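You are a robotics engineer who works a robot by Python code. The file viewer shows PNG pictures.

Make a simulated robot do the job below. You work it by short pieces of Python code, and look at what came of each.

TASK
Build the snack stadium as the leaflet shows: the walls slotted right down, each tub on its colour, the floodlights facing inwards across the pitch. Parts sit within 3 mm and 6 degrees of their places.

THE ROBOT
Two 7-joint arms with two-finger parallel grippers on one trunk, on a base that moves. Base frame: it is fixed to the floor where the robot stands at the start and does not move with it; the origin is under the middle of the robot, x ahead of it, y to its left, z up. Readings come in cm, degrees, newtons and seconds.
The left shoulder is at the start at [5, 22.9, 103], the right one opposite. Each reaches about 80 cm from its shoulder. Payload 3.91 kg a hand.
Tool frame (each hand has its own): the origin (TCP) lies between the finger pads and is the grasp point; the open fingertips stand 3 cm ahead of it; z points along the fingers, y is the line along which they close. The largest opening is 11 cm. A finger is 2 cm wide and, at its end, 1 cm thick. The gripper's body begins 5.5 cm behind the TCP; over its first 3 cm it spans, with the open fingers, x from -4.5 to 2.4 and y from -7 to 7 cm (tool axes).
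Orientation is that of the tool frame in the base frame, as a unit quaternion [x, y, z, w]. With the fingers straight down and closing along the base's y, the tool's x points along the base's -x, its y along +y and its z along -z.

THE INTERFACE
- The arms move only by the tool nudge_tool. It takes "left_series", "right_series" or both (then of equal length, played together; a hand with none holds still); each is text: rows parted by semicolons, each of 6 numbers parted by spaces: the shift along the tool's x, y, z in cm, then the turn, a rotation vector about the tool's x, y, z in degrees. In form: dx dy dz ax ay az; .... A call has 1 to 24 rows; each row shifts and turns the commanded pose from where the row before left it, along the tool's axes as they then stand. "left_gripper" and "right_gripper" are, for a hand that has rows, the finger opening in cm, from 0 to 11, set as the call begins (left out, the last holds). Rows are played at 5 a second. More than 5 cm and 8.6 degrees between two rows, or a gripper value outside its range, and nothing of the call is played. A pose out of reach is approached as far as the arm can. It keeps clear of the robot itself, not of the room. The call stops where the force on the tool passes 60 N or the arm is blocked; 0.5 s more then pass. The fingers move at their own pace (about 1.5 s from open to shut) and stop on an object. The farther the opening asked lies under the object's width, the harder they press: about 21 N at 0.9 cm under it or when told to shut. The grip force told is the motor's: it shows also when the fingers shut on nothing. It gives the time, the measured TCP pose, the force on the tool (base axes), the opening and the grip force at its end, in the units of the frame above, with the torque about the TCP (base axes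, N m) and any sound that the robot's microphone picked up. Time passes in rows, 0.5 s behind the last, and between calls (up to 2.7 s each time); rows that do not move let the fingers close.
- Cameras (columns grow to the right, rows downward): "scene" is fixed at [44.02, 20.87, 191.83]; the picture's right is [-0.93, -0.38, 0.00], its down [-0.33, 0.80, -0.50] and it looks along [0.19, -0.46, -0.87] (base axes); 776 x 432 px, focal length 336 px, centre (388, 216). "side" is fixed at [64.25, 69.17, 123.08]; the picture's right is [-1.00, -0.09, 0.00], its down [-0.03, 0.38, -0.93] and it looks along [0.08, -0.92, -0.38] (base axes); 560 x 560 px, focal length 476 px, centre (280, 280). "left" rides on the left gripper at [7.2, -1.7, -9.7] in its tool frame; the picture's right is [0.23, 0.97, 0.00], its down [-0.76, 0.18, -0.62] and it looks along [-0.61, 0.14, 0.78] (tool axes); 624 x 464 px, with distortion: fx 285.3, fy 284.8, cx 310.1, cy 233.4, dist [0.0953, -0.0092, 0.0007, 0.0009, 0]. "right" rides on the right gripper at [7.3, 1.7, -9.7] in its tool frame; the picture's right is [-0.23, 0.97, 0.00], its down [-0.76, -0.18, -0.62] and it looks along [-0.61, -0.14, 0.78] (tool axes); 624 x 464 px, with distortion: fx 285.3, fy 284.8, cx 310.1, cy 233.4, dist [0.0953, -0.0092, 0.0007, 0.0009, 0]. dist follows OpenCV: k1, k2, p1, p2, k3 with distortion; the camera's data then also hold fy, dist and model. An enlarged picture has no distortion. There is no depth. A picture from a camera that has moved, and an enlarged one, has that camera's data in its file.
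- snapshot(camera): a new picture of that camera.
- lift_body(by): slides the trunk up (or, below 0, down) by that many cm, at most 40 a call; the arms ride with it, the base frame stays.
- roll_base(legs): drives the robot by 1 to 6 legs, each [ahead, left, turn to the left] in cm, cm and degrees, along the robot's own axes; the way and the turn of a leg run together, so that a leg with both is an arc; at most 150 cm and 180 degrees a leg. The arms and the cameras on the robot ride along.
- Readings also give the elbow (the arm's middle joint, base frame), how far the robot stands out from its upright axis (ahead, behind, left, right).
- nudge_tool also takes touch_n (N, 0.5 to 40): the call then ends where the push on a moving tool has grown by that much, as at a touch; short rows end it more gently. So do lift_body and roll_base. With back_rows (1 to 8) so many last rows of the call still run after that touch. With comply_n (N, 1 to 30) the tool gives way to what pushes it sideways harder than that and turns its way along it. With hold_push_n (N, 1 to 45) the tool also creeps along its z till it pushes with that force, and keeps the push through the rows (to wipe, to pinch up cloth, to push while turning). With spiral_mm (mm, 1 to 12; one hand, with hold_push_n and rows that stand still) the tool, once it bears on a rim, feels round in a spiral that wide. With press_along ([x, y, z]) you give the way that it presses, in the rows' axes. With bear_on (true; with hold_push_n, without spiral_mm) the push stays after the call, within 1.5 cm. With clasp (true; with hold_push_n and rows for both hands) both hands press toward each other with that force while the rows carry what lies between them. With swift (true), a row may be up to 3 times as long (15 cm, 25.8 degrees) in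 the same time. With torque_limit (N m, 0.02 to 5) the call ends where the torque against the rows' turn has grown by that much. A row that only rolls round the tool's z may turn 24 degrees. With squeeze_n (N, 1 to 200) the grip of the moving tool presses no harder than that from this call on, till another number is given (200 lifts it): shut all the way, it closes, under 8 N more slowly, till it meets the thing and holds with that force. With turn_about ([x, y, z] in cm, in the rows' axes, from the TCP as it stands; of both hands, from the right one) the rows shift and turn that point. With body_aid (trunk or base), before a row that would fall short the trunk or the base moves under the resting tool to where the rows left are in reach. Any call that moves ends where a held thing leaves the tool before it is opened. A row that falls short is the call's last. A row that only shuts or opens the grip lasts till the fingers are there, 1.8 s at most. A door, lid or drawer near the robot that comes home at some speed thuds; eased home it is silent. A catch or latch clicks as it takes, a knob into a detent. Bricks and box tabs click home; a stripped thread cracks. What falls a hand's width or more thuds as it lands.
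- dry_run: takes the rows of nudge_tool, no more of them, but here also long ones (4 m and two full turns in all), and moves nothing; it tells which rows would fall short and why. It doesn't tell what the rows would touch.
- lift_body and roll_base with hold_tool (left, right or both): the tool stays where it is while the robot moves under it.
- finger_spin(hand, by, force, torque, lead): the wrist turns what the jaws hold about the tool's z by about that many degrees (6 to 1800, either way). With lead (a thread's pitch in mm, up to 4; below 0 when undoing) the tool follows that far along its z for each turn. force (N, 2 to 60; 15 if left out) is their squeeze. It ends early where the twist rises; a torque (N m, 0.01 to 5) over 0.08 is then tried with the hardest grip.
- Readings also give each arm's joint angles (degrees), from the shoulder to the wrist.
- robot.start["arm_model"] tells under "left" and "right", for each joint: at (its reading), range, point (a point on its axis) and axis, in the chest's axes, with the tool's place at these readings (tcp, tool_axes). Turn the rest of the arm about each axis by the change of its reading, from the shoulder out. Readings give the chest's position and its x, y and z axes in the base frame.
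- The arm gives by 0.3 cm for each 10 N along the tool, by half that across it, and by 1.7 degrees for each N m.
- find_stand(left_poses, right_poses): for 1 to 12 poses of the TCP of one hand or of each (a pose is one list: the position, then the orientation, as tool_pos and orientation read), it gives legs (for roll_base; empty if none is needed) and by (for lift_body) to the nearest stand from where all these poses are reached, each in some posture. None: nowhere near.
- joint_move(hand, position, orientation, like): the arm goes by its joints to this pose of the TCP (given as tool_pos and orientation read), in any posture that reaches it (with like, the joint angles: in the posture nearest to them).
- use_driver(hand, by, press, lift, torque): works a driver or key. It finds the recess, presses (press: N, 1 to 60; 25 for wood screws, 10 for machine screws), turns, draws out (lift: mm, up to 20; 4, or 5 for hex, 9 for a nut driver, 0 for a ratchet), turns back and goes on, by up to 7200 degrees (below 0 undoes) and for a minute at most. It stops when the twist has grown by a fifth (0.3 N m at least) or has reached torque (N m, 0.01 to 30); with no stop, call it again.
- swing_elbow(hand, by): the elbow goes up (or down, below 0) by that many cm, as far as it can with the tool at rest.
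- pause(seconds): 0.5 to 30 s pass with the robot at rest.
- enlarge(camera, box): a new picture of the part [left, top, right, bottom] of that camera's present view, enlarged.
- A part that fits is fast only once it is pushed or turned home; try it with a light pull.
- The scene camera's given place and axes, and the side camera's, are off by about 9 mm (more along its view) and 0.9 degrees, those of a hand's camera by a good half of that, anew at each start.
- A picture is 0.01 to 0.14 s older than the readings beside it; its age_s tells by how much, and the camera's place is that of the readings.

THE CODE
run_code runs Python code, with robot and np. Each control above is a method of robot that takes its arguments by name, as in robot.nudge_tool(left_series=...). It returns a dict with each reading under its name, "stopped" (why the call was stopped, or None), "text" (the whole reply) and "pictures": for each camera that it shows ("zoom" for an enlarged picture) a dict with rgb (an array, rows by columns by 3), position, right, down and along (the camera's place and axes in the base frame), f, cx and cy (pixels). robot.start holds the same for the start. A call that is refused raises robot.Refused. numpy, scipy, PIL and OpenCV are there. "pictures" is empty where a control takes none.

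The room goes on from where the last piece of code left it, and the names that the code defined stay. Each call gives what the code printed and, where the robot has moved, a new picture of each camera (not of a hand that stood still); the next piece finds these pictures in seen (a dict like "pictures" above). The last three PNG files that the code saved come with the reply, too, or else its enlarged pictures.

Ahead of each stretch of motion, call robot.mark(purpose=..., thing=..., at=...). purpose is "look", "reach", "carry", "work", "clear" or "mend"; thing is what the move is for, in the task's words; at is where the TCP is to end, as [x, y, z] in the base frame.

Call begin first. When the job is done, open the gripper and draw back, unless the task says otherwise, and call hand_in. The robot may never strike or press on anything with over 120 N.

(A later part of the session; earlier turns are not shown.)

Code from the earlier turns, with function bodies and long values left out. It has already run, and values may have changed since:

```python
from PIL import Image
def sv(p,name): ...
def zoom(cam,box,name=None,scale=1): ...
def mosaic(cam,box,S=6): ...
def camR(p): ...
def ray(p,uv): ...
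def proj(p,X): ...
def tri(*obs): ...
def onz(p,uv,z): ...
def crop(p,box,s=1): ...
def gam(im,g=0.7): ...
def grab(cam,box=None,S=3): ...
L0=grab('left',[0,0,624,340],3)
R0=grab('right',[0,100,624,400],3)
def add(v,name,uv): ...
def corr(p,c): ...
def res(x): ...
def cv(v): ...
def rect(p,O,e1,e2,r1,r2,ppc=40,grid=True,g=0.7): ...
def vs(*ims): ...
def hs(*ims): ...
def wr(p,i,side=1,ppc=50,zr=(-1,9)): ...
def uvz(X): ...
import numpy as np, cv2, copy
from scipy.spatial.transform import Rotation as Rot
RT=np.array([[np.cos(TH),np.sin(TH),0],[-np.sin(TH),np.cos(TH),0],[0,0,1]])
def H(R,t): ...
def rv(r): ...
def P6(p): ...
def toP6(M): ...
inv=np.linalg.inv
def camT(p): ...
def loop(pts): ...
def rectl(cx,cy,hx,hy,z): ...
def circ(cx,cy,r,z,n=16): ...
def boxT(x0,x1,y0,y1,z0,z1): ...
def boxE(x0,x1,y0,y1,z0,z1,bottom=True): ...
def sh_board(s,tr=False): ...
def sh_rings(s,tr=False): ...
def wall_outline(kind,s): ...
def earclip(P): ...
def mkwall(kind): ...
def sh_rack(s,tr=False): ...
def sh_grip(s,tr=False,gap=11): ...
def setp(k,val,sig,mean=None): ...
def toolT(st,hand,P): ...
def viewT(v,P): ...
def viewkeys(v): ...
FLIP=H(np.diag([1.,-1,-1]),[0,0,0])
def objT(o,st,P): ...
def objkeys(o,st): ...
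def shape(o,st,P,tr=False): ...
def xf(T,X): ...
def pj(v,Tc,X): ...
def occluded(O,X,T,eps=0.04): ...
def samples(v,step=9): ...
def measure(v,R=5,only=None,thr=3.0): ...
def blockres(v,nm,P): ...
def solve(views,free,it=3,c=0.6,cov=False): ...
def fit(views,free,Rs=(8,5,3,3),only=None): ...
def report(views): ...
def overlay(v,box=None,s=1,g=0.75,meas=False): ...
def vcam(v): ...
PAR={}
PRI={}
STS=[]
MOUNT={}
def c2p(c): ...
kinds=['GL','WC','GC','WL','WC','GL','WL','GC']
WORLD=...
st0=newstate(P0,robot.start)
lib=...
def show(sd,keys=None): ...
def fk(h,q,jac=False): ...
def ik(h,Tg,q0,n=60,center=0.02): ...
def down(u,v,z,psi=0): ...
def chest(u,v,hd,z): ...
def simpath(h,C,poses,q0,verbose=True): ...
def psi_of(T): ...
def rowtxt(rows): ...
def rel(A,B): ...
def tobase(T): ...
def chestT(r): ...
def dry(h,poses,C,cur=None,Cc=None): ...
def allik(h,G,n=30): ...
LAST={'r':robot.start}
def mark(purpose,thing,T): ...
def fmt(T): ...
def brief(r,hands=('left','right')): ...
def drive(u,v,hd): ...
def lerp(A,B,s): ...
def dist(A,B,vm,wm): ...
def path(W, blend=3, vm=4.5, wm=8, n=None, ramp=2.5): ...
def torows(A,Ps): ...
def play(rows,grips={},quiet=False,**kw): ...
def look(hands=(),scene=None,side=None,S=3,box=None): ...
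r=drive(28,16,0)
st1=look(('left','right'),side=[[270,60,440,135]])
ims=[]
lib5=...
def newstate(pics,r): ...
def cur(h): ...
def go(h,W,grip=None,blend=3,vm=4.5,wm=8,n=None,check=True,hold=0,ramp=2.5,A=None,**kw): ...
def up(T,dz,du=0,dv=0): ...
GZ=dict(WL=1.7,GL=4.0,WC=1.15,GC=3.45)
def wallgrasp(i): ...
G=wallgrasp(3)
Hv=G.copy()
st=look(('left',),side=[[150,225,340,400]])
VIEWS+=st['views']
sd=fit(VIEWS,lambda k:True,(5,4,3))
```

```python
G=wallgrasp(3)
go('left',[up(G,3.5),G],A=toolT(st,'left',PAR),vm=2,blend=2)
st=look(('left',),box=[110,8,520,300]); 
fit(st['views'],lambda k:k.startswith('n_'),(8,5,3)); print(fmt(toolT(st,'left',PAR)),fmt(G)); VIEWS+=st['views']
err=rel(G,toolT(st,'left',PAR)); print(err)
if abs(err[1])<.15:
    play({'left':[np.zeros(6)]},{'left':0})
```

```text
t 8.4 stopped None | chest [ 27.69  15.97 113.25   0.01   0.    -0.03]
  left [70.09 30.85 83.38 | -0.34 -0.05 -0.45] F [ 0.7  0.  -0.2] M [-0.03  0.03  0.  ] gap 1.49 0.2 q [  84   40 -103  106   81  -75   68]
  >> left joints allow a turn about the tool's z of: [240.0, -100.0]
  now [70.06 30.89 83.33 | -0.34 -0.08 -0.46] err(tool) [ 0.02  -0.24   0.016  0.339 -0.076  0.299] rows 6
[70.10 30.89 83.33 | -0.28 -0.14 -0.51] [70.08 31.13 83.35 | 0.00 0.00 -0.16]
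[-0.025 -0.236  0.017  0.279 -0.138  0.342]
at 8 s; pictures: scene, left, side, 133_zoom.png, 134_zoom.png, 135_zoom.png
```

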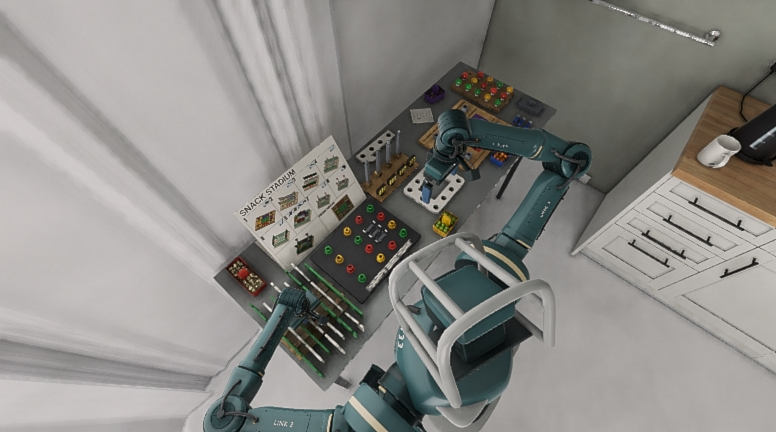

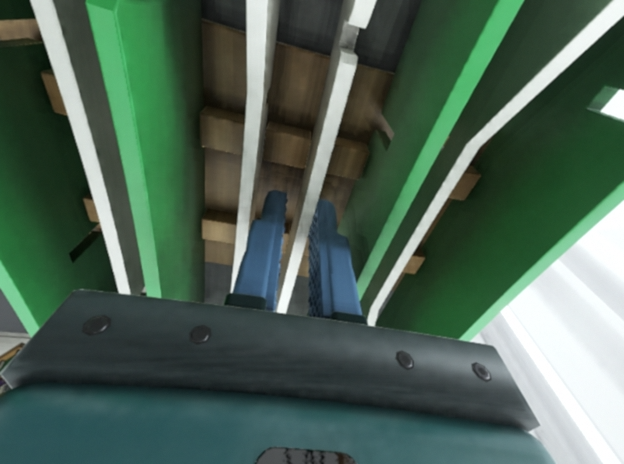

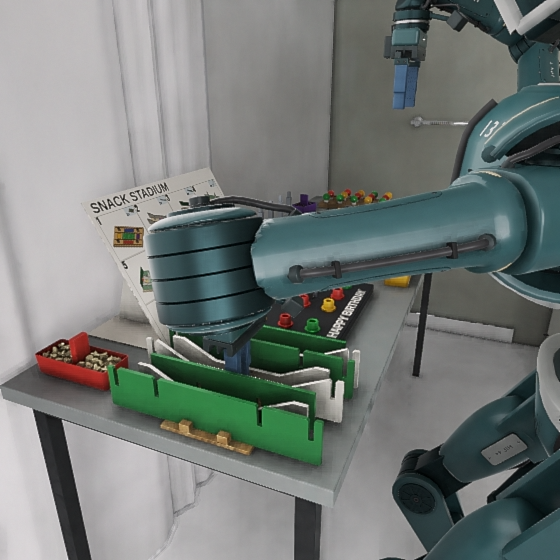

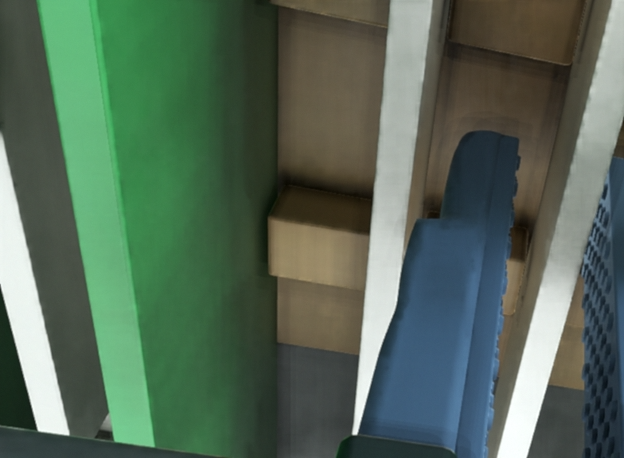

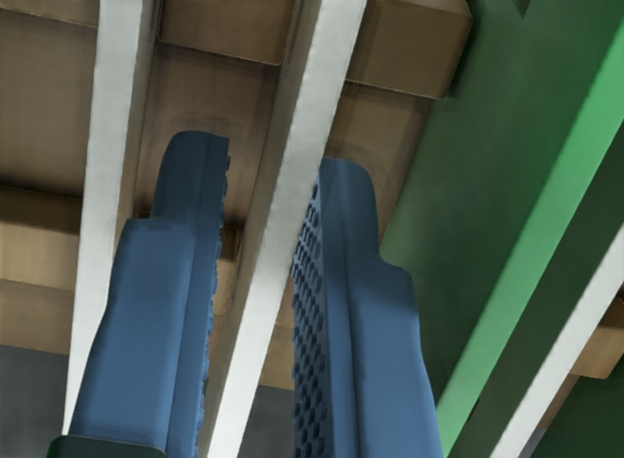

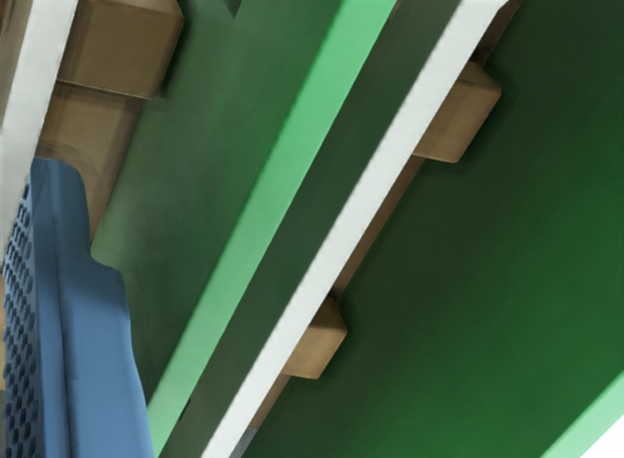

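```python
q_before=np.array(LAST['r']['left_joint angles'])
go('left',[G],A=toolT(st,'left',PAR),n=2,check=False)
print(np.array(LAST['r']['left_joint angles'])-q_before)
st=look(('left',),box=[110,8,520,300]); 
fit(st['views'],lambda k:k.startswith('n_'),(8,5,3)); print(fmt(toolT(st,'left',PAR)),fmt(G)); VIEWS+=st['views']
err=rel(G,toolT(st,'left',PAR)); print(err)
if abs(err[1])<.15:
    play({'left':[np.zeros(6)]},{'left':0})
Image.new('RGB',(8,8)).save('a.png')
```

```text
t 9.1 stopped None | chest [ 27.69  15.97 113.25   0.     0.    -0.03]
  left [70.04 31.21 83.36 | 0.08 0.24 0.01] F [ 0.3 -0.3 -0.3] M [-0.01  0.02 -0.03] gap 1.49 0.0 q [  84   40 -103  106   81  -75   68]
  >> left joints allow a turn about the tool's z of: [240.0, -100.0]
  now [70.04 31.23 83.38 | 0.10 0.20 0.04] err(tool) [ 0.035  0.095 -0.029 -0.104  0.203 -0.209] rows 2
[ 0.1  0.3  0.  -0.1  0.2 -0.5  0.1]
[70.09 31.21 83.39 | 0.10 0.17 -0.01] [70.08 31.13 83.35 | 0.00 0.00 -0.16]
[-0.012  0.081 -0.037 -0.097  0.174 -0.152]
t 9.9 stopped None | chest [ 27.69  15.98 113.25   0.     0.    -0.03]
  left [70.04 31.23 83.34 | 0.24 -0.08 0.01] F [ 0.7 -1.3  0.5] M [0. 0. 0.] gap 0.5 20.4 q [  84   40 -103  107   81  -75   68]
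  >> left joints allow a turn about the tool's z of: [240.0, -100.0]
at 10 s; pictures: scene, left, side, a.png
```

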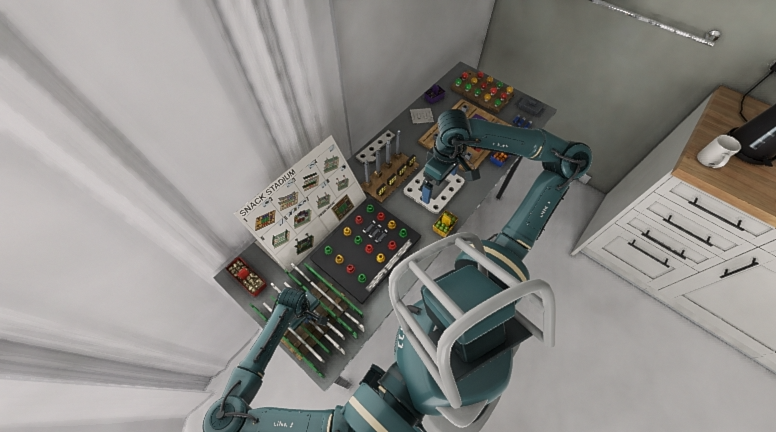

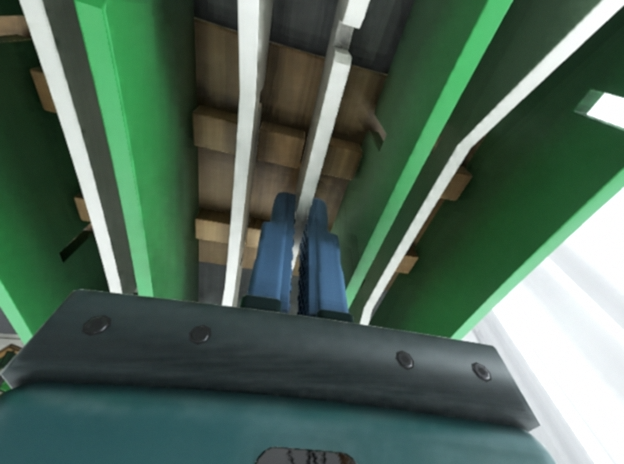

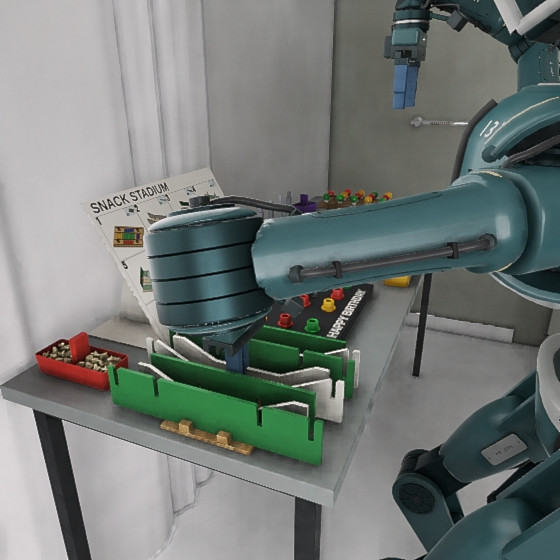

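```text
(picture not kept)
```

```python
def attach(name,h,Tt,sig=(.1,.03,.1,.3,.5,.1)):
    o=WORLD[name]; To=P6(PAR[o['key']]); p=toP6(inv(Tt@FLIP)@To)
    if o.get('sym',True) and abs(p[5])>90: p=toP6(P6(p)@P6([0,0,0,0,0,180]))
    k='h_%s_%d'%(name,len(STS)); setp(k,p,sig); WORLD[name]=dict(o,hand=h,key=k); return k
k3=attach('w3','left',toolT(st,'left',PAR)); PAR[k3][[1,3,5]]=0; PRI[k3][0][[1,3,5]]=0; print(PAR[k3])
A=toolT(st,'left',PAR); G=wallgrasp(3)
PL=down(66,52,97)
mark('carry','white long wall',PL)
go('left',[up(G,13),PL],A=A,blend=4)
st=look(('left',),box=[110,8,520,300],side=[[120,200,480,440]]); 
sd=fit(st['views'],lambda k:k.startswith('n_') or k==k3,(8,5,3,3)); report(st['views']); show(sd); print(fmt(toolT(st,'left',PAR)))
overlay(st['views'][0]).save('a.png');overlay(st['views'][1],s=.6).save('b.png')
```

```text
[-0.002  0.    -4.737  0.     0.166  0.   ]
t 12.3 stopped None | chest [ 27.69  15.92 113.06   0.     0.    -0.03]
  left [65.83 52.03 97.24 | 0.13 -0.10 -0.11] F [0.3 0.5 0. ] M [-0.02  0.02 -0.01] gap 0.49 20.5 q [ 98  78 -93 116  93 -94  38]
  >> left joints allow a turn about the tool's z of: [210.0, -130.0]
  now [65.91 52.09 97.25 | 0.20 -0.14 -0.06] err(tool) [ 0.088  0.093 -0.246 -0.205 -0.143  0.062] rows 10
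left 5 gripL:55/1.19 w0:205/0.17 w1:143/0.12 w2:31/0.33 w3:90/0.57
side 5 board:54/0.61 rings:7/1.98 holes:12/0.93 gripL:61/0.91 w0:12/0.41 w1:2/0.17 w2:44/0.06 w3:200/0.19 w4:168/0.21 w5:147/0.31 w6:25/0.14 w7:34/0.17
h_w3_5 [-0.007  0.005 -4.704 -0.062 -0.191 -0.073] sd [0.003 0.004 0.013 0.053 0.03  0.029]
n_left_5 [-0.032 -0.045  0.015 -0.026 -0.069  0.002] sd [0.004 0.007 0.013 0.03  0.015 0.009]
[65.94 52.05 97.23 | 0.23 -0.21 -0.06]
at 12 s; pictures: scene, left, side, a.png, b.png
```

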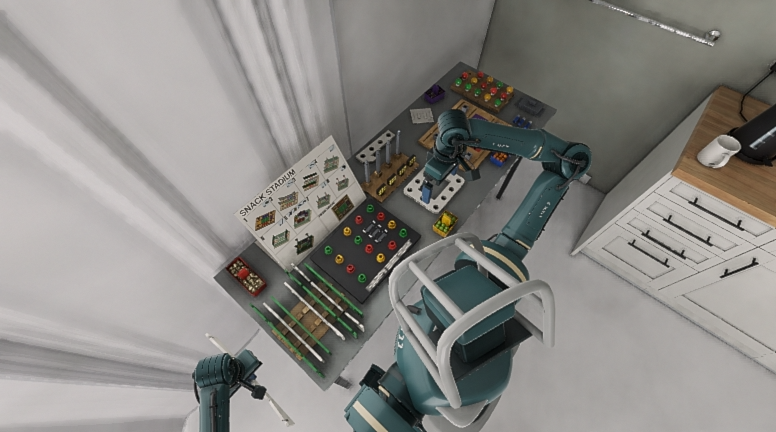

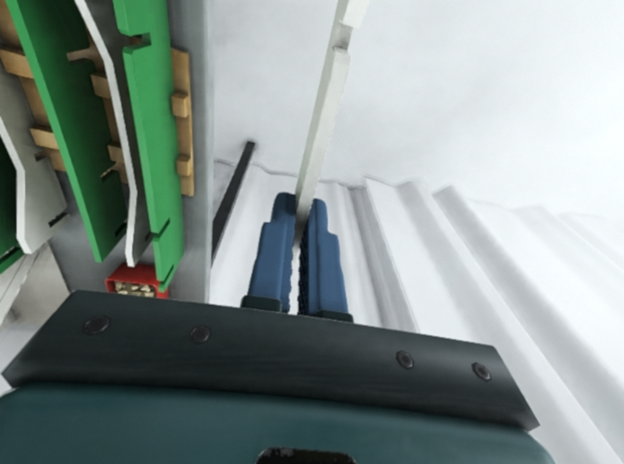

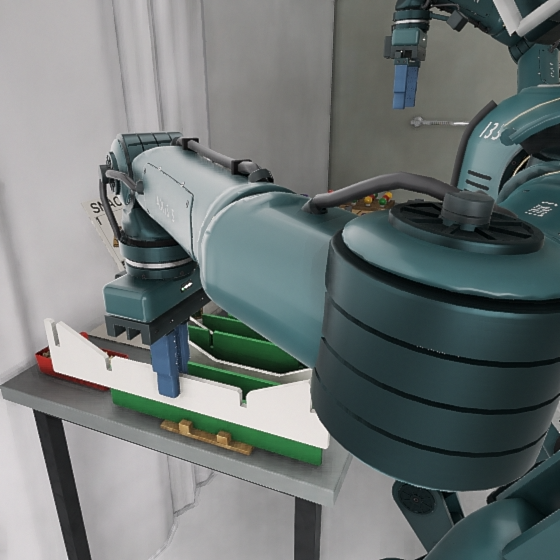

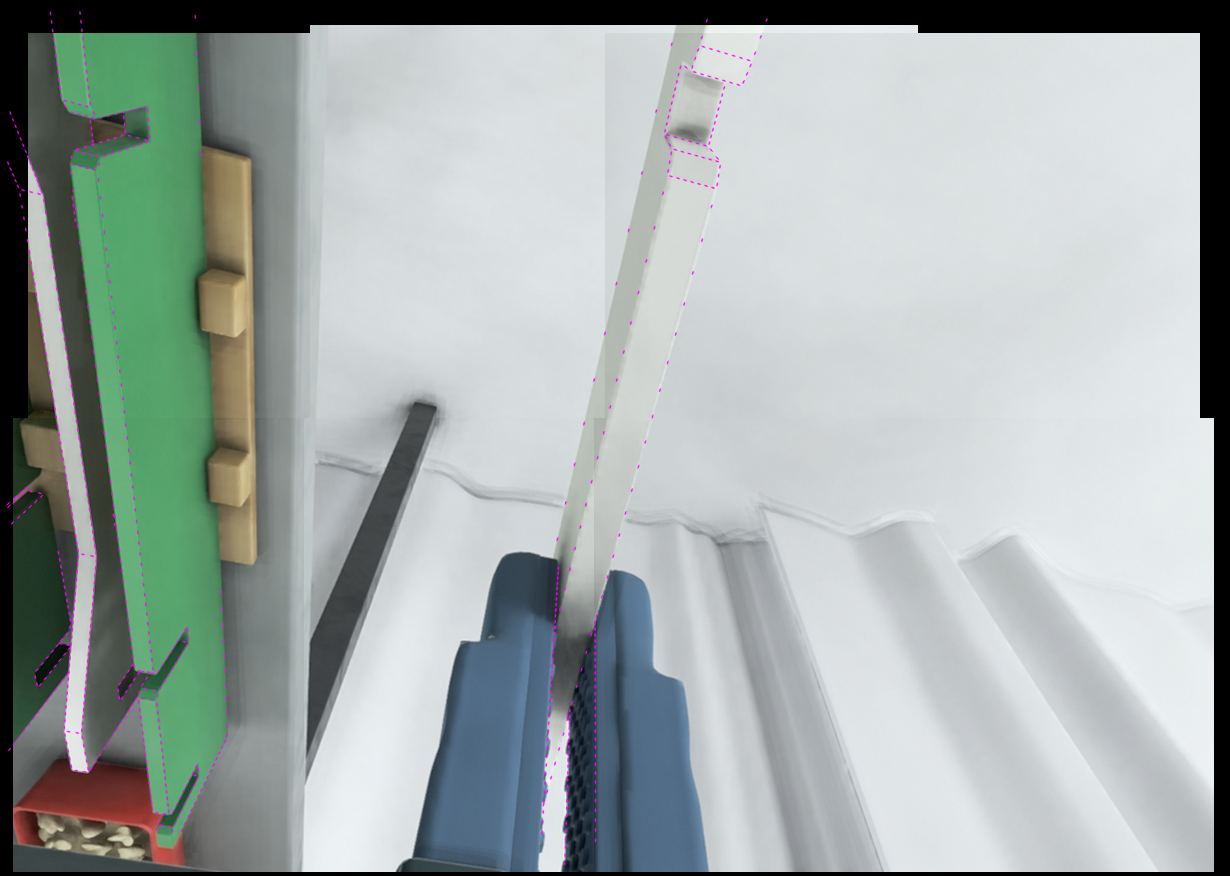

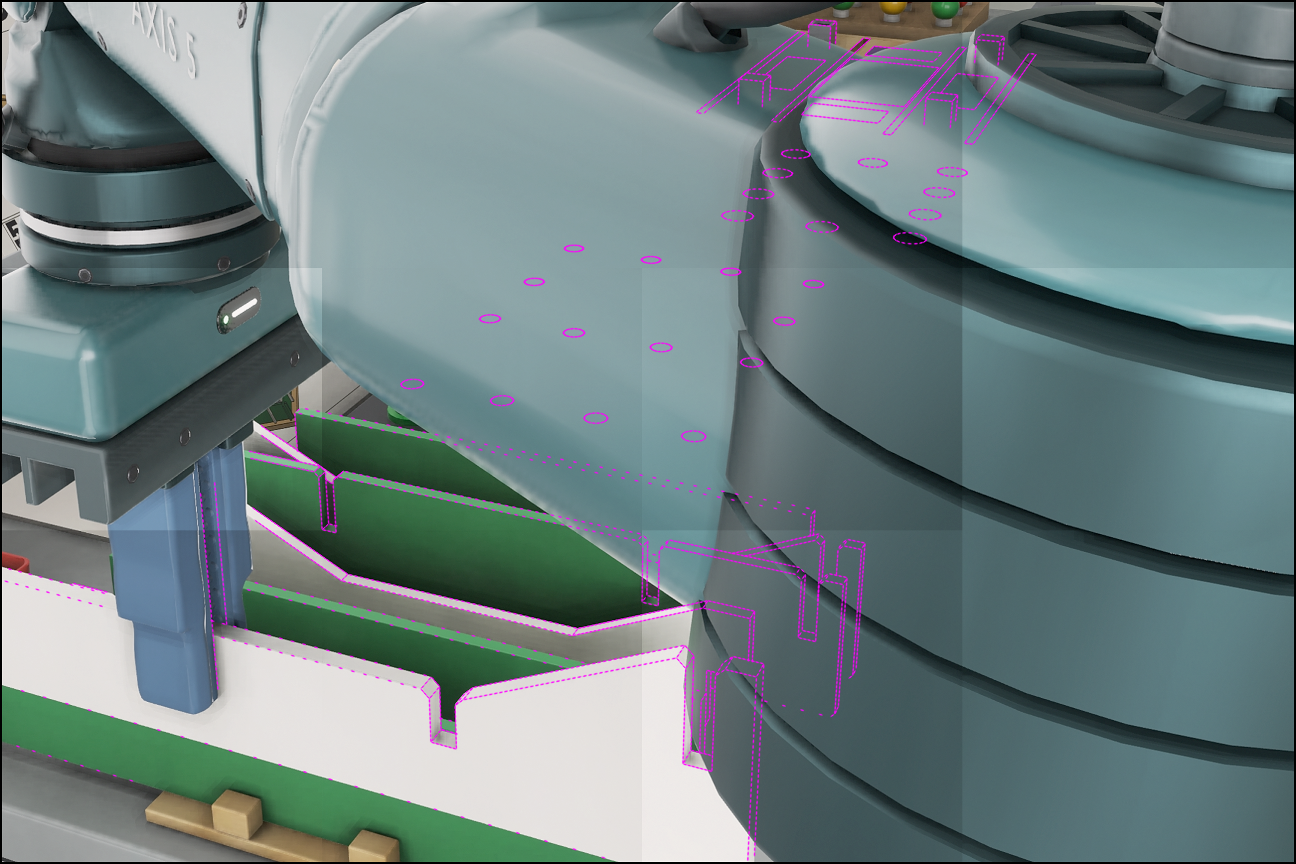

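```python
lib6=r'''
def armcaps(st):
    if 'caps' in st: return st['caps']
    C=chestT(st['r']); caps=[(xf(C,np.array([-3,0,-40.])),xf(C,np.array([-3,0,22.])),21)]
    for h in('left','right'):
        T,J,pt=fk(h,st['r'][h+'_joint angles'],True); P=[xf(C,p) for p in pt]
        caps+=[(P[0],P[1],9),(P[1],P[3],7),(P[3],P[3]+1e-3,8.2),(P[3],P[5],5.5),(P[5],P[5]+1e-3,7)]
        Tt=st['T'][h]; caps.append((xf(Tt,np.array([3,0,-14.])),xf(Tt,np.array([8,0,-11.])),3.3))
    st['caps']=caps; return caps
def armocc(st,O,X):
    out=np.zeros(len(X),bool); D=X-O; L=np.linalg.norm(D,axis=1); D=D/L[:,None]
    for A,B,r in armcaps(st):
        for s in np.linspace(0,1,max(2,int(np.linalg.norm(B-A)/3))):
            c=A+(B-A)*s-O; t=np.clip(D@c,0,L); out|=np.linalg.norm(D*t[:,None]-c,axis=1)<r
    return out
'''
lib=lib.replace("        if ok.any(): out[nm]","        if v['cam'] in('scene','side') and ok.any(): ok[ok]=~armocc(st,Tc[:3,3],X[ok])\n        if ok.any(): out[nm]")
open('lib.py','w').write(lib); exec(lib); exec(lib6); open('lib6.py','w').write(lib6)
VIEWS+=st['views']
C=chestT(LAST['r']); G6=wallgrasp(6); Hv=G6.copy(); Hv[2,3]=101
qa=np.array(LAST['r']['right_joint angles']); qb,e,mg,el=ik('right',inv(C)@Hv,[100,4,-99,87,-77,83,-99]); print(qb,e,mg)
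for s in np.linspace(0,1,9):
    T,J,pt=fk('right',qa+(qb-qa)*s,True); print(fmt(C@T),xf(C,pt[3]).round(0))
rows=torows(cur('right'),[down(56,-25,112),down(62,-5,106),Hv,G6])
print(robot.dry_run(right_series=rowtxt(rows))['text'])
print(robot.dry_run(right_series=rowtxt(torows(cur('right'),[Hv,G6])))['text'])
```

```text
[ 107.556    3.412  -98.448   84.408  -71.768   84.693 -101.004] 3.4017008603016054e-14 26.41191639451731
[56.23 -14.43 121.85 | 0.02 0.01 -0.10] [ 34. -32. 131.]
[57.86 -20.08 119.27 | 16.82 -0.34 -14.51] [ 32. -36. 123.]
[60.86 -21.89 114.63 | 31.23 6.20 -23.05] [ 34. -38. 116.]
[65.30 -18.76 110.03 | 40.44 15.23 -25.53] [ 39. -37. 109.]
[69.69 -11.03 107.11 | 43.63 22.37 -22.45] [ 46. -34. 106.]
[72.10 -0.56 105.93 | 40.64 24.93 -15.77] [ 53. -29. 106.]
[71.84 9.97 105.13 | 31.54 22.18 -8.45] [ 59. -23. 110.]
[70.28 18.02 103.36 | 17.26 14.00 -2.94] [ 63. -15. 116.]
[70.06 22.14 101.00 | 0.00 0.00 -0.17] [ 62.  -7. 122.]
right hand would fall short: row 3, 4 (row 3: joint 1, 2 at its end (1 is at the shoulder); short by 16.4 cm and 0.0 degrees; another posture of the arm reaches the last pose; with body_aid the robot looks for a place from which the rows are in reach)
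right hand would fall short: row 1, 2 (row 1: joint 2 at its end (1 is at the shoulder); short by 19.1 cm and 0.0 degrees; another posture of the arm reaches the last pose; with body_aid the robot looks for a place from which the rows are in reach)
at 12 s; pictures: scene, side
```

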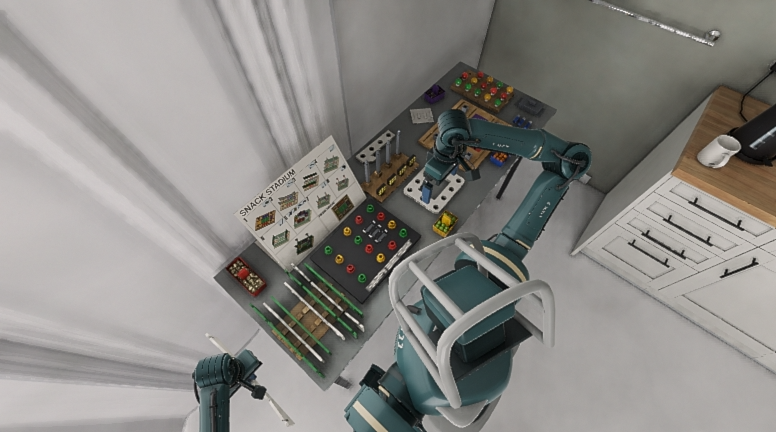

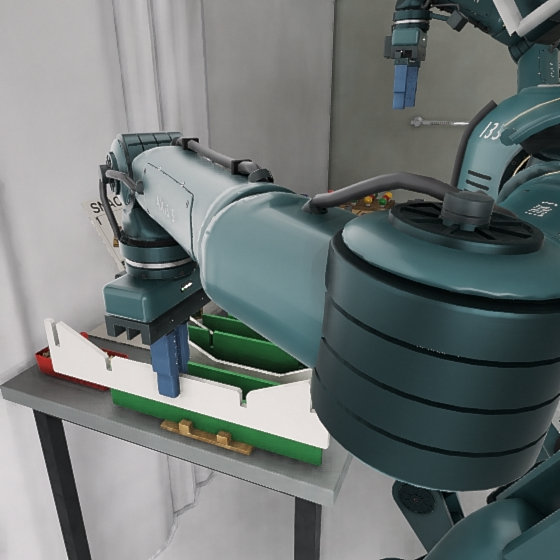

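```python
mark('reach','white long wall',G6)
p,o=tobase(Hv)
r=robot.joint_move(hand='right',position=[float(x) for x in p],orientation=[float(x) for x in o],like=[float(x) for x in qb]); LAST['r']={**LAST['r'],**r}; brief(LAST['r'])
Hv=G6.copy(); Hv[2,3]=90
go('right',[Hv],grip=1.5,n=7)
st=look(('right',)); VIEWS+=st['views']
fit(st['views'],lambda k:k.startswith('n_'),(12,8))
sd=fit(VIEWS,lambda k:True,(5,4,3)); report(st['views']); show(sd,lambda k:k[0] in 'cb' or k in('w6','s_grip'))
print(fmt(toolT(st,'right',PAR)),fmt(wallgrasp(6)))
overlay(st['views'][0],s=.7).save('a.png')
```

```text
Traceback (most recent call last):
  File "code27", line 3, in <module>
    r=robot.joint_move(hand='right',position=[float(x) for x in p],orientation=[float(x) for x in o],like=[float(x) for x in qb]); LAST['r']={**LAST['r'],**r}; brief(LAST['r'])
Refused: it found no way there; nothing moved
at 12 s; pictures: scene, side
```

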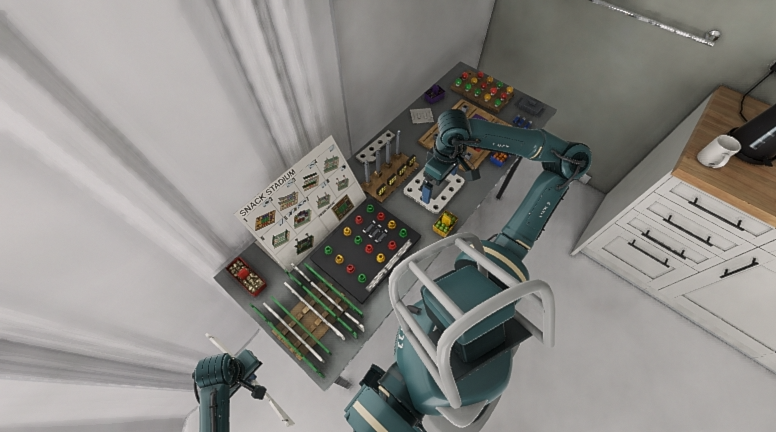

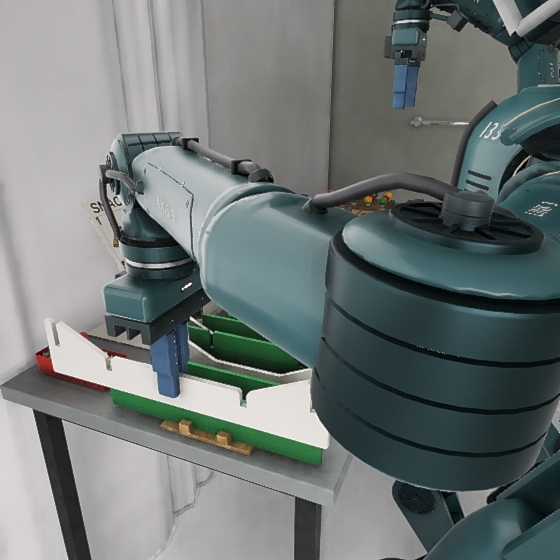

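```python
def jmove(h,T,like):
    p,o=tobase(T)
    r=robot.joint_move(hand=h,position=[float(x) for x in p],orientation=[float(x) for x in o],like=[float(x) for x in like]); LAST['r']={**LAST['r'],**r}; brief(LAST['r']); return r
for tg in [(69,18,101),(68,12,103),(66,6,104),(64,0,106),(62,-6,108)]:
    T=down(*tg); qb,e,mg,el=ik('right',inv(C)@T,[100,4,-99,87,-77,83,-99]); print(tg,qb.round(0),mg)
    try: jmove('right',T,qb); break
    except robot.Refused as ex: print(ex)
```

```text
(69, 18, 101) [ 109.   11.  -99.   94.  -72.   84. -100.] 31.026537273549224
it found no way there; nothing moved
(68, 12, 103) [ 112.   22.  -99.  103.  -70.   86. -102.] 29.46682270214606
it found no way there; nothing moved
(66, 6, 104) [ 114.   34.  -98.  113.  -70.   88. -103.] 27.382804974000123
it found no way there; nothing moved
(64, 0, 106) [ 117.   46.  -97.  119.  -68.   92. -108.] 23.03529393465206
t 16.5 stopped None | chest [ 27.7   15.93 113.06  -0.01   0.01  -0.03]
  left [65.85 51.99 97.23 | 0.13 -0.10 0.01] F [-0.3 -0.3 -0.1] M [-0.03  0.03 -0.02] gap 0.49 21.4 q [103  78 -99 116  94 -93  38]
  right [64.05 0.07 106.04 | -0.03 0.23 0.01] F [0.  0.5 0.3] M [-0.02 -0.01 -0.03] gap 11.01 0.0 q [ 113   46  -92  119  -69   95 -107]
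at 16 s; pictures: scene, right, side
```

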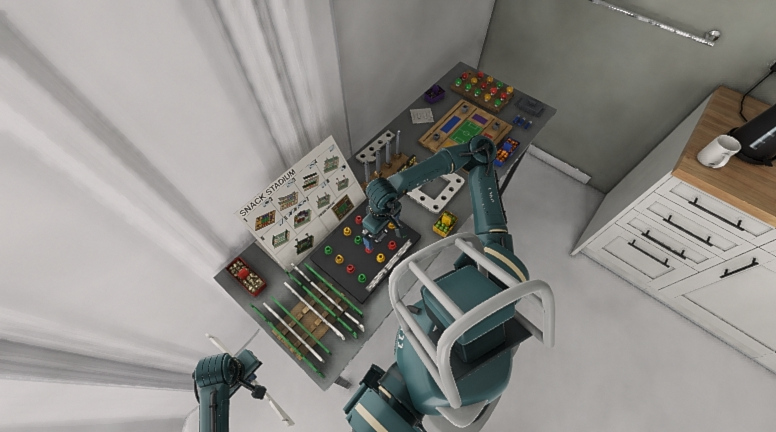

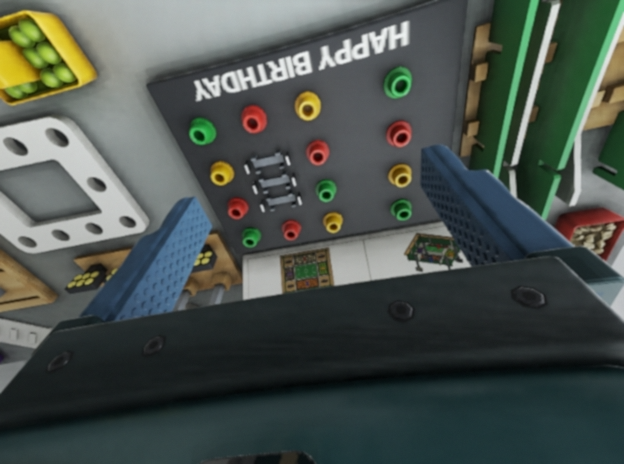

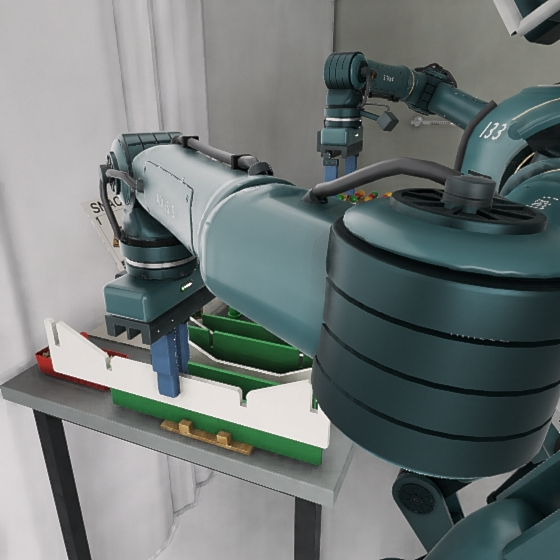

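```python
st=look(('right',)); VIEWS+=st['views']
fit(st['views'],lambda k:k.startswith('n_'),(12,8,4))
Hv=G6.copy(); Hv[2,3]=90
go('right',[up(Hv,5),Hv],grip=1.5,blend=8,A=toolT(st,'right',PAR))
st=look(('right',)); VIEWS+=st['views']
fit(st['views'],lambda k:k.startswith('n_'),(12,8))
sd=fit(VIEWS,lambda k:True,(5,4,3)); report(st['views']); show(sd,lambda k:k[0] in 'cb' or k in('w6','s_grip'))
print(fmt(toolT(st,'right',PAR)),fmt(wallgrasp(6)))
overlay(st['views'][0],s=.7).save('a.png')
r=robot.pause(seconds=0.6); LAST['r']={**LAST['r'],**r}; brief(LAST['r'])
st=look(('right',),box=[110,8,520,300]); fit(st['views'],lambda k:k.startswith('n_'),(8,5,3)); print(fmt(toolT(st,'right',PAR)))
```

```text
t 18.8 stopped None | chest [ 27.71  15.91 112.98  -0.01  -0.    -0.03]
  right [70.21 22.09 89.98 | -0.08 -0.24 0.01] F [ 0.3 -0.1  0.7] M [-0.01 -0.    0.01] gap 1.47 0.0 q [  96    3 -104   85  -83   77  -99]
  >> right joints allow a turn about the tool's z of: [290.0, -70.0]
  now [70.23 22.02 90.02 | -0.12 -0.18 0.02] err(tool) [-0.17  -0.117 -0.017  0.124 -0.179 -0.188] rows 9
right 7 rings:74/0.20 gripR:87/1.49 w0:53/0.91 w1:110/0.17 w2:81/0.22 w4:154/0.18 w5:66/0.29 w6:53/0.18 w7:63/0.33
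c_scene [ 0.504  0.618 -2.399 -0.414  0.235 -0.228] sd [0.057 0.06  0.054 0.024 0.029 0.034]
c_side [ 0.216  0.384  0.095  0.22  -0.299 -0.024] sd [0.051 0.05  0.036 0.014 0.035 0.017]
c_left [ 0.529 -0.71  -1.264  0.358  0.364  0.165] sd [0.01  0.031 0.037 0.034 0.037 0.038]
c_right [ 0.244  0.157  0.043  0.495 -0.119 -0.189] sd [0.012 0.031 0.037 0.041 0.045 0.04 ]
board [ 75.606 -71.926  79.572   0.004   0.013  -0.115] sd [0.063 0.041 0.055 0.016 0.015 0.04 ]
s_grip [0.989 3.013 0.075] sd [0.005 0.044 0.004]
w6 [70.032 22.163 78.646  0.013 -0.008 -0.122] sd [0.023 0.022 0.05  0.062 0.012 0.038]
[70.24 22.01 89.98 | -0.06 -0.18 0.02] [70.03 22.16 83.35 | 0.00 0.00 -0.12]
t 19.4 stopped None | chest [ 27.71  15.91 112.98   0.     0.    -0.03]
  left [65.84 52.00 97.23 | 0.13 -0.10 0.01] F [-0.7  0.1 -0.5] M [ 0.01 -0.02  0.02] gap 0.49 21.3 q [103  78 -99 116  94 -93  38]
  right [70.21 22.06 89.99 | 0.03 -0.23 0.01] F [-0.8 -0.6  0.2] M [-0.03  0.02  0.03] gap 1.47 0.1 q [  96    3 -104   85  -83   77  -99]
[70.23 21.97 89.98 | -0.06 -0.23 0.01]
at 19 s; pictures: scene, right, side, a.png
```

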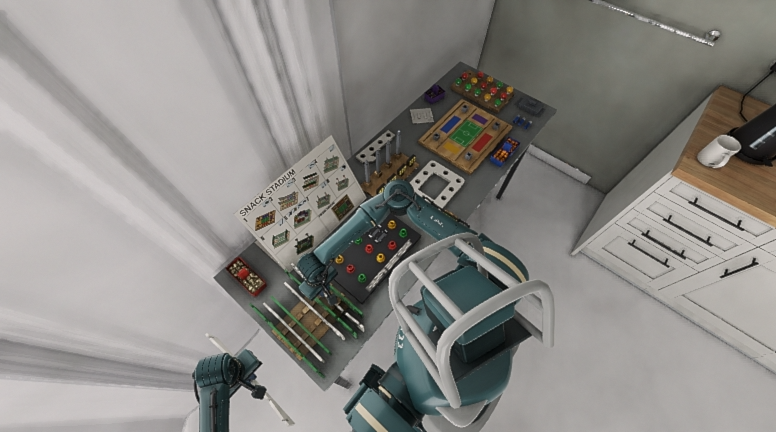

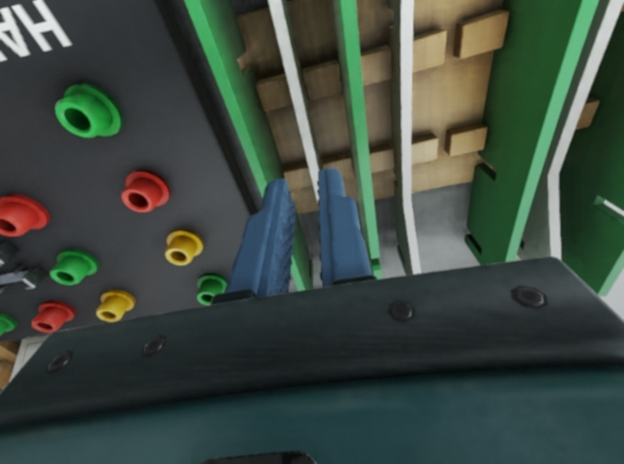

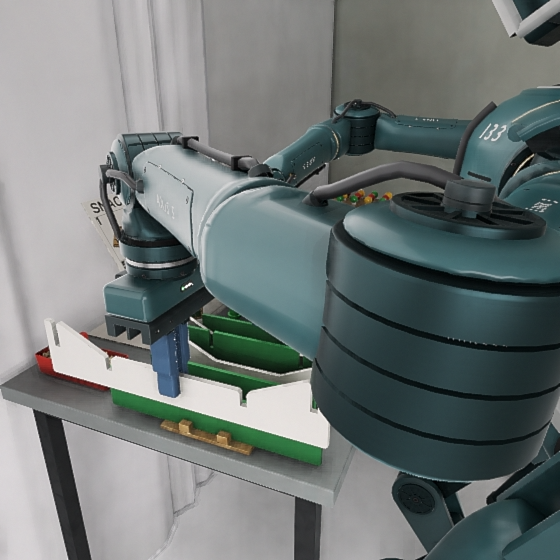

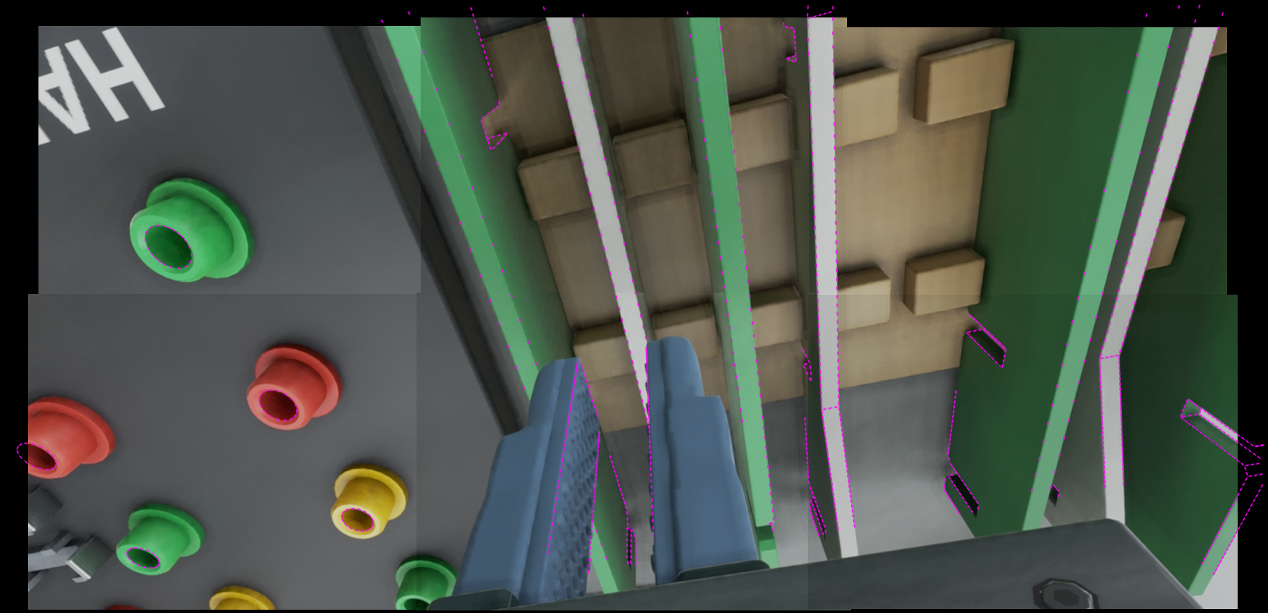

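```python
def nfit(st,Rs=(8,5,3),extra=()):
    return fit(st['views'],lambda k:(k.startswith('n_') and k.endswith('_%d'%st['id'])) or k in extra,Rs)
G=wallgrasp(6)
go('right',[up(G,3.5),G],A=toolT(st,'right',PAR),vm=2,blend=2,hold=2)
st=look(('right',),box=[110,8,520,300]); nfit(st); print(fmt(toolT(st,'right',PAR)),fmt(G)); VIEWS+=st['views']
err=rel(G,toolT(st,'right',PAR)); print(err,LAST['r']['right_joint angles'])
if abs(err[1])<.15:
    play({'right':[np.zeros(6)]},{'right':0})
Image.new('RGB',(8,8)).save('a.png')
```

```text
t 21.0 stopped None | chest [ 27.71  15.91 112.98   0.     0.    -0.03]
  right [69.76 22.28 83.33 | 0.00 0.00 -0.45] F [-0.4  0.6 -0.7] M [-0.02  0.    0.  ] gap 1.47 0.1 q [  89    1 -108   83  -89   72  -98]
  >> right joints allow a turn about the tool's z of: [270.0, -70.0]
  now [69.83 22.21 83.35 | -0.02 -0.10 -0.48] err(tool) [ 0.206  0.041 -0.008  0.02  -0.095  0.36 ] rows 8
[69.85 22.27 83.43 | -0.03 -0.14 -0.49] [70.03 22.16 83.35 | 0.00 0.00 -0.12]
[ 0.181  0.107 -0.087  0.031 -0.138  0.365] [89.0, 1.0, -108.3, 82.7, -88.7, 71.7, -97.9]
t 21.6 stopped None | chest [ 27.71  15.91 112.98   0.     0.    -0.03]
  right [69.78 22.26 83.35 | -0.10 -0.13 -0.45] F [-0.3  0.1  1.4] M [-0.01  0.01  0.04] gap 0.54 21.5 q [  89    1 -108   83  -89   72  -98]
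  >> right joints allow a turn about the tool's z of: [270.0, -70.0]
at 22 s; pictures: scene, right, side, a.png
```

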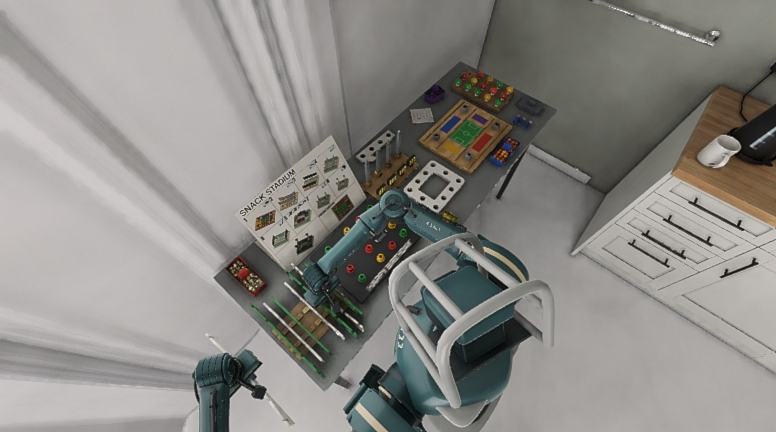

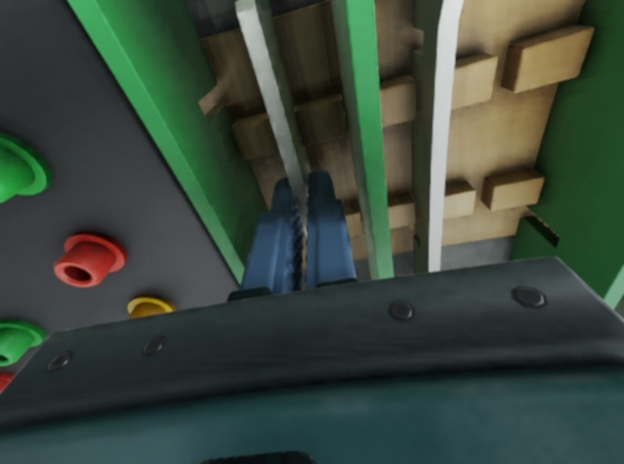

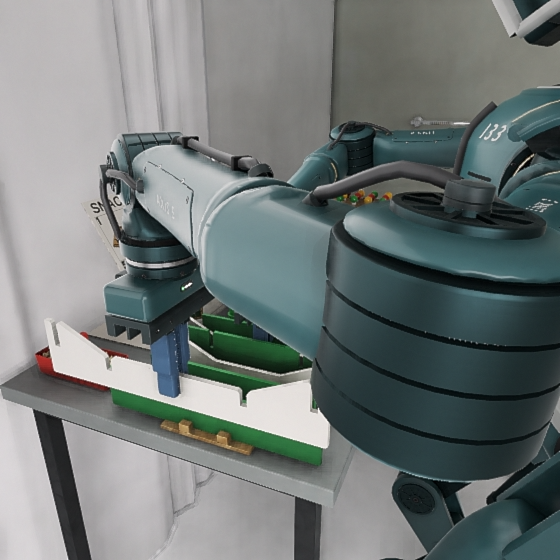

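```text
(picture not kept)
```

```python
for h,ids in(('left',(2,3,4,5)),('right',(6,7,8,9))):
    for i in ids:
        s_=STS[i]; T=chest(27.7,15.92,0,113.05)@fk(h,s_['r'][h+'_joint angles']); print(h,i,fmt(toolT(s_,h,PAR)),fmt(T),s_['r'][h+'_joint angles'],s_['r']['chest position'])
def attach0(name,h,Tt):
    k=attach(name,h,Tt); PAR[k][[1,3,5]]=0; PRI[k][0][[1,3,5]]=0; print(k,PAR[k]); return k
k6=attach0('w6','right',toolT(st,'right',PAR))
A=toolT(st,'right',PAR); G=wallgrasp(6)
Tg=down(80.6,-71.93,84,-90.1); mark('carry','white long wall',Tg)
go('right',[up(G,10),up(G,12.5,-2,-5)],A=lerp(A,G,.5),blend=2)
r=drive(28,-62,0)
```

```text
left 2 [70.17 31.31 89.97 | 0.03 0.20 0.01] [70.22 31.36 89.87 | 0.07 0.25 0.05] [91.1, 41.8, -99.1, 109.3, 88.2, -82.0, 67.6] [31.14, 6.78, 113.15]
left 3 [70.07 30.92 83.33 | -0.30 -0.11 -0.49] [70.12 30.92 83.14 | -0.31 -0.15 -0.51] [84.4, 39.8, -103.3, 106.5, 80.8, -74.8, 67.9] [31.21, 6.9, 113.25]
left 4 [70.06 31.24 83.39 | 0.08 0.20 0.01] [70.15 31.29 83.20 | 0.14 0.10 0.03] [84.5, 40.1, -103.3, 106.4, 81.0, -75.3, 68.0] [31.21, 6.9, 113.25]
left 5 [65.91 52.07 97.26 | 0.21 -0.14 -0.07] [65.89 52.12 97.15 | 0.19 -0.15 -0.05] [98.4, 78.2, -93.4, 115.8, 93.4, -93.6, 37.6] [31.2, 6.86, 113.06]
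right 6 [64.02 0.12 106.00 | -0.03 0.20 0.02] [64.06 0.12 105.93 | -0.01 0.15 0.12] [112.8, 46.2, -92.4, 119.2, -69.2, 94.6, -106.6] [31.21, 6.86, 113.06]
right 7 [70.24 22.01 89.98 | -0.06 -0.18 0.02] [70.27 22.04 90.06 | -0.07 -0.15 0.12] [95.5, 2.8, -103.8, 85.2, -83.4, 77.1, -99.1] [31.21, 6.84, 112.98]
right 8 [70.23 21.97 89.98 | -0.06 -0.23 0.01] [70.26 21.99 90.06 | -0.07 -0.13 0.02] [95.5, 2.9, -103.8, 85.3, -83.4, 77.1, -99.0] [31.21, 6.84, 112.98]
right 9 [69.85 22.27 83.43 | -0.03 -0.14 -0.49] [69.85 22.29 83.51 | -0.00 -0.06 -0.42] [89.0, 1.0, -108.3, 82.7, -88.7, 71.7, -97.9] [31.21, 6.84, 112.98]
h_w6_10 [-0.17   0.    -4.788  0.    -0.13   0.   ]
t 23.3 stopped None | chest [ 27.65  15.84 113.07  -0.     0.01  -0.03]
  right [68.01 17.26 95.92 | 0.06 0.36 0.12] F [ 0.1 -0.7 -0.6] M [ 0.03 -0.01  0.  ] gap 0.5 21.2 q [ 102   13 -100   98  -79   81  -97]
  >> right joints allow a turn about the tool's z of: [300.0, -70.0]
  now [68.00 17.23 95.96 | -0.04 0.32 0.01] err(tool) [ 0.028  0.069 -0.114  0.044  0.32  -0.128] rows 6
leg [0.4, -77.8, 0.0]
t 30.2 stopped None | chest [ 27.64 -61.35 113.11   0.03   0.01  -0.55]
  left [66.11 -25.55 97.25 | 0.28 -0.30 -0.45] F [-0.7 -0.3  0. ] M [ 0.03 -0.01 -0.02] gap 0.49 20.6 q [103  78 -99 116  94 -93  38]
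  right [68.04 -60.56 95.89 | 0.04 0.47 -0.45] F [ 0.6  0.3 -1. ] M [-0.04 -0.02  0.02] gap 0.5 21.1 q [ 102   13 -100   98  -79   81  -97]
at 30 s; pictures: scene, right, left, side
```

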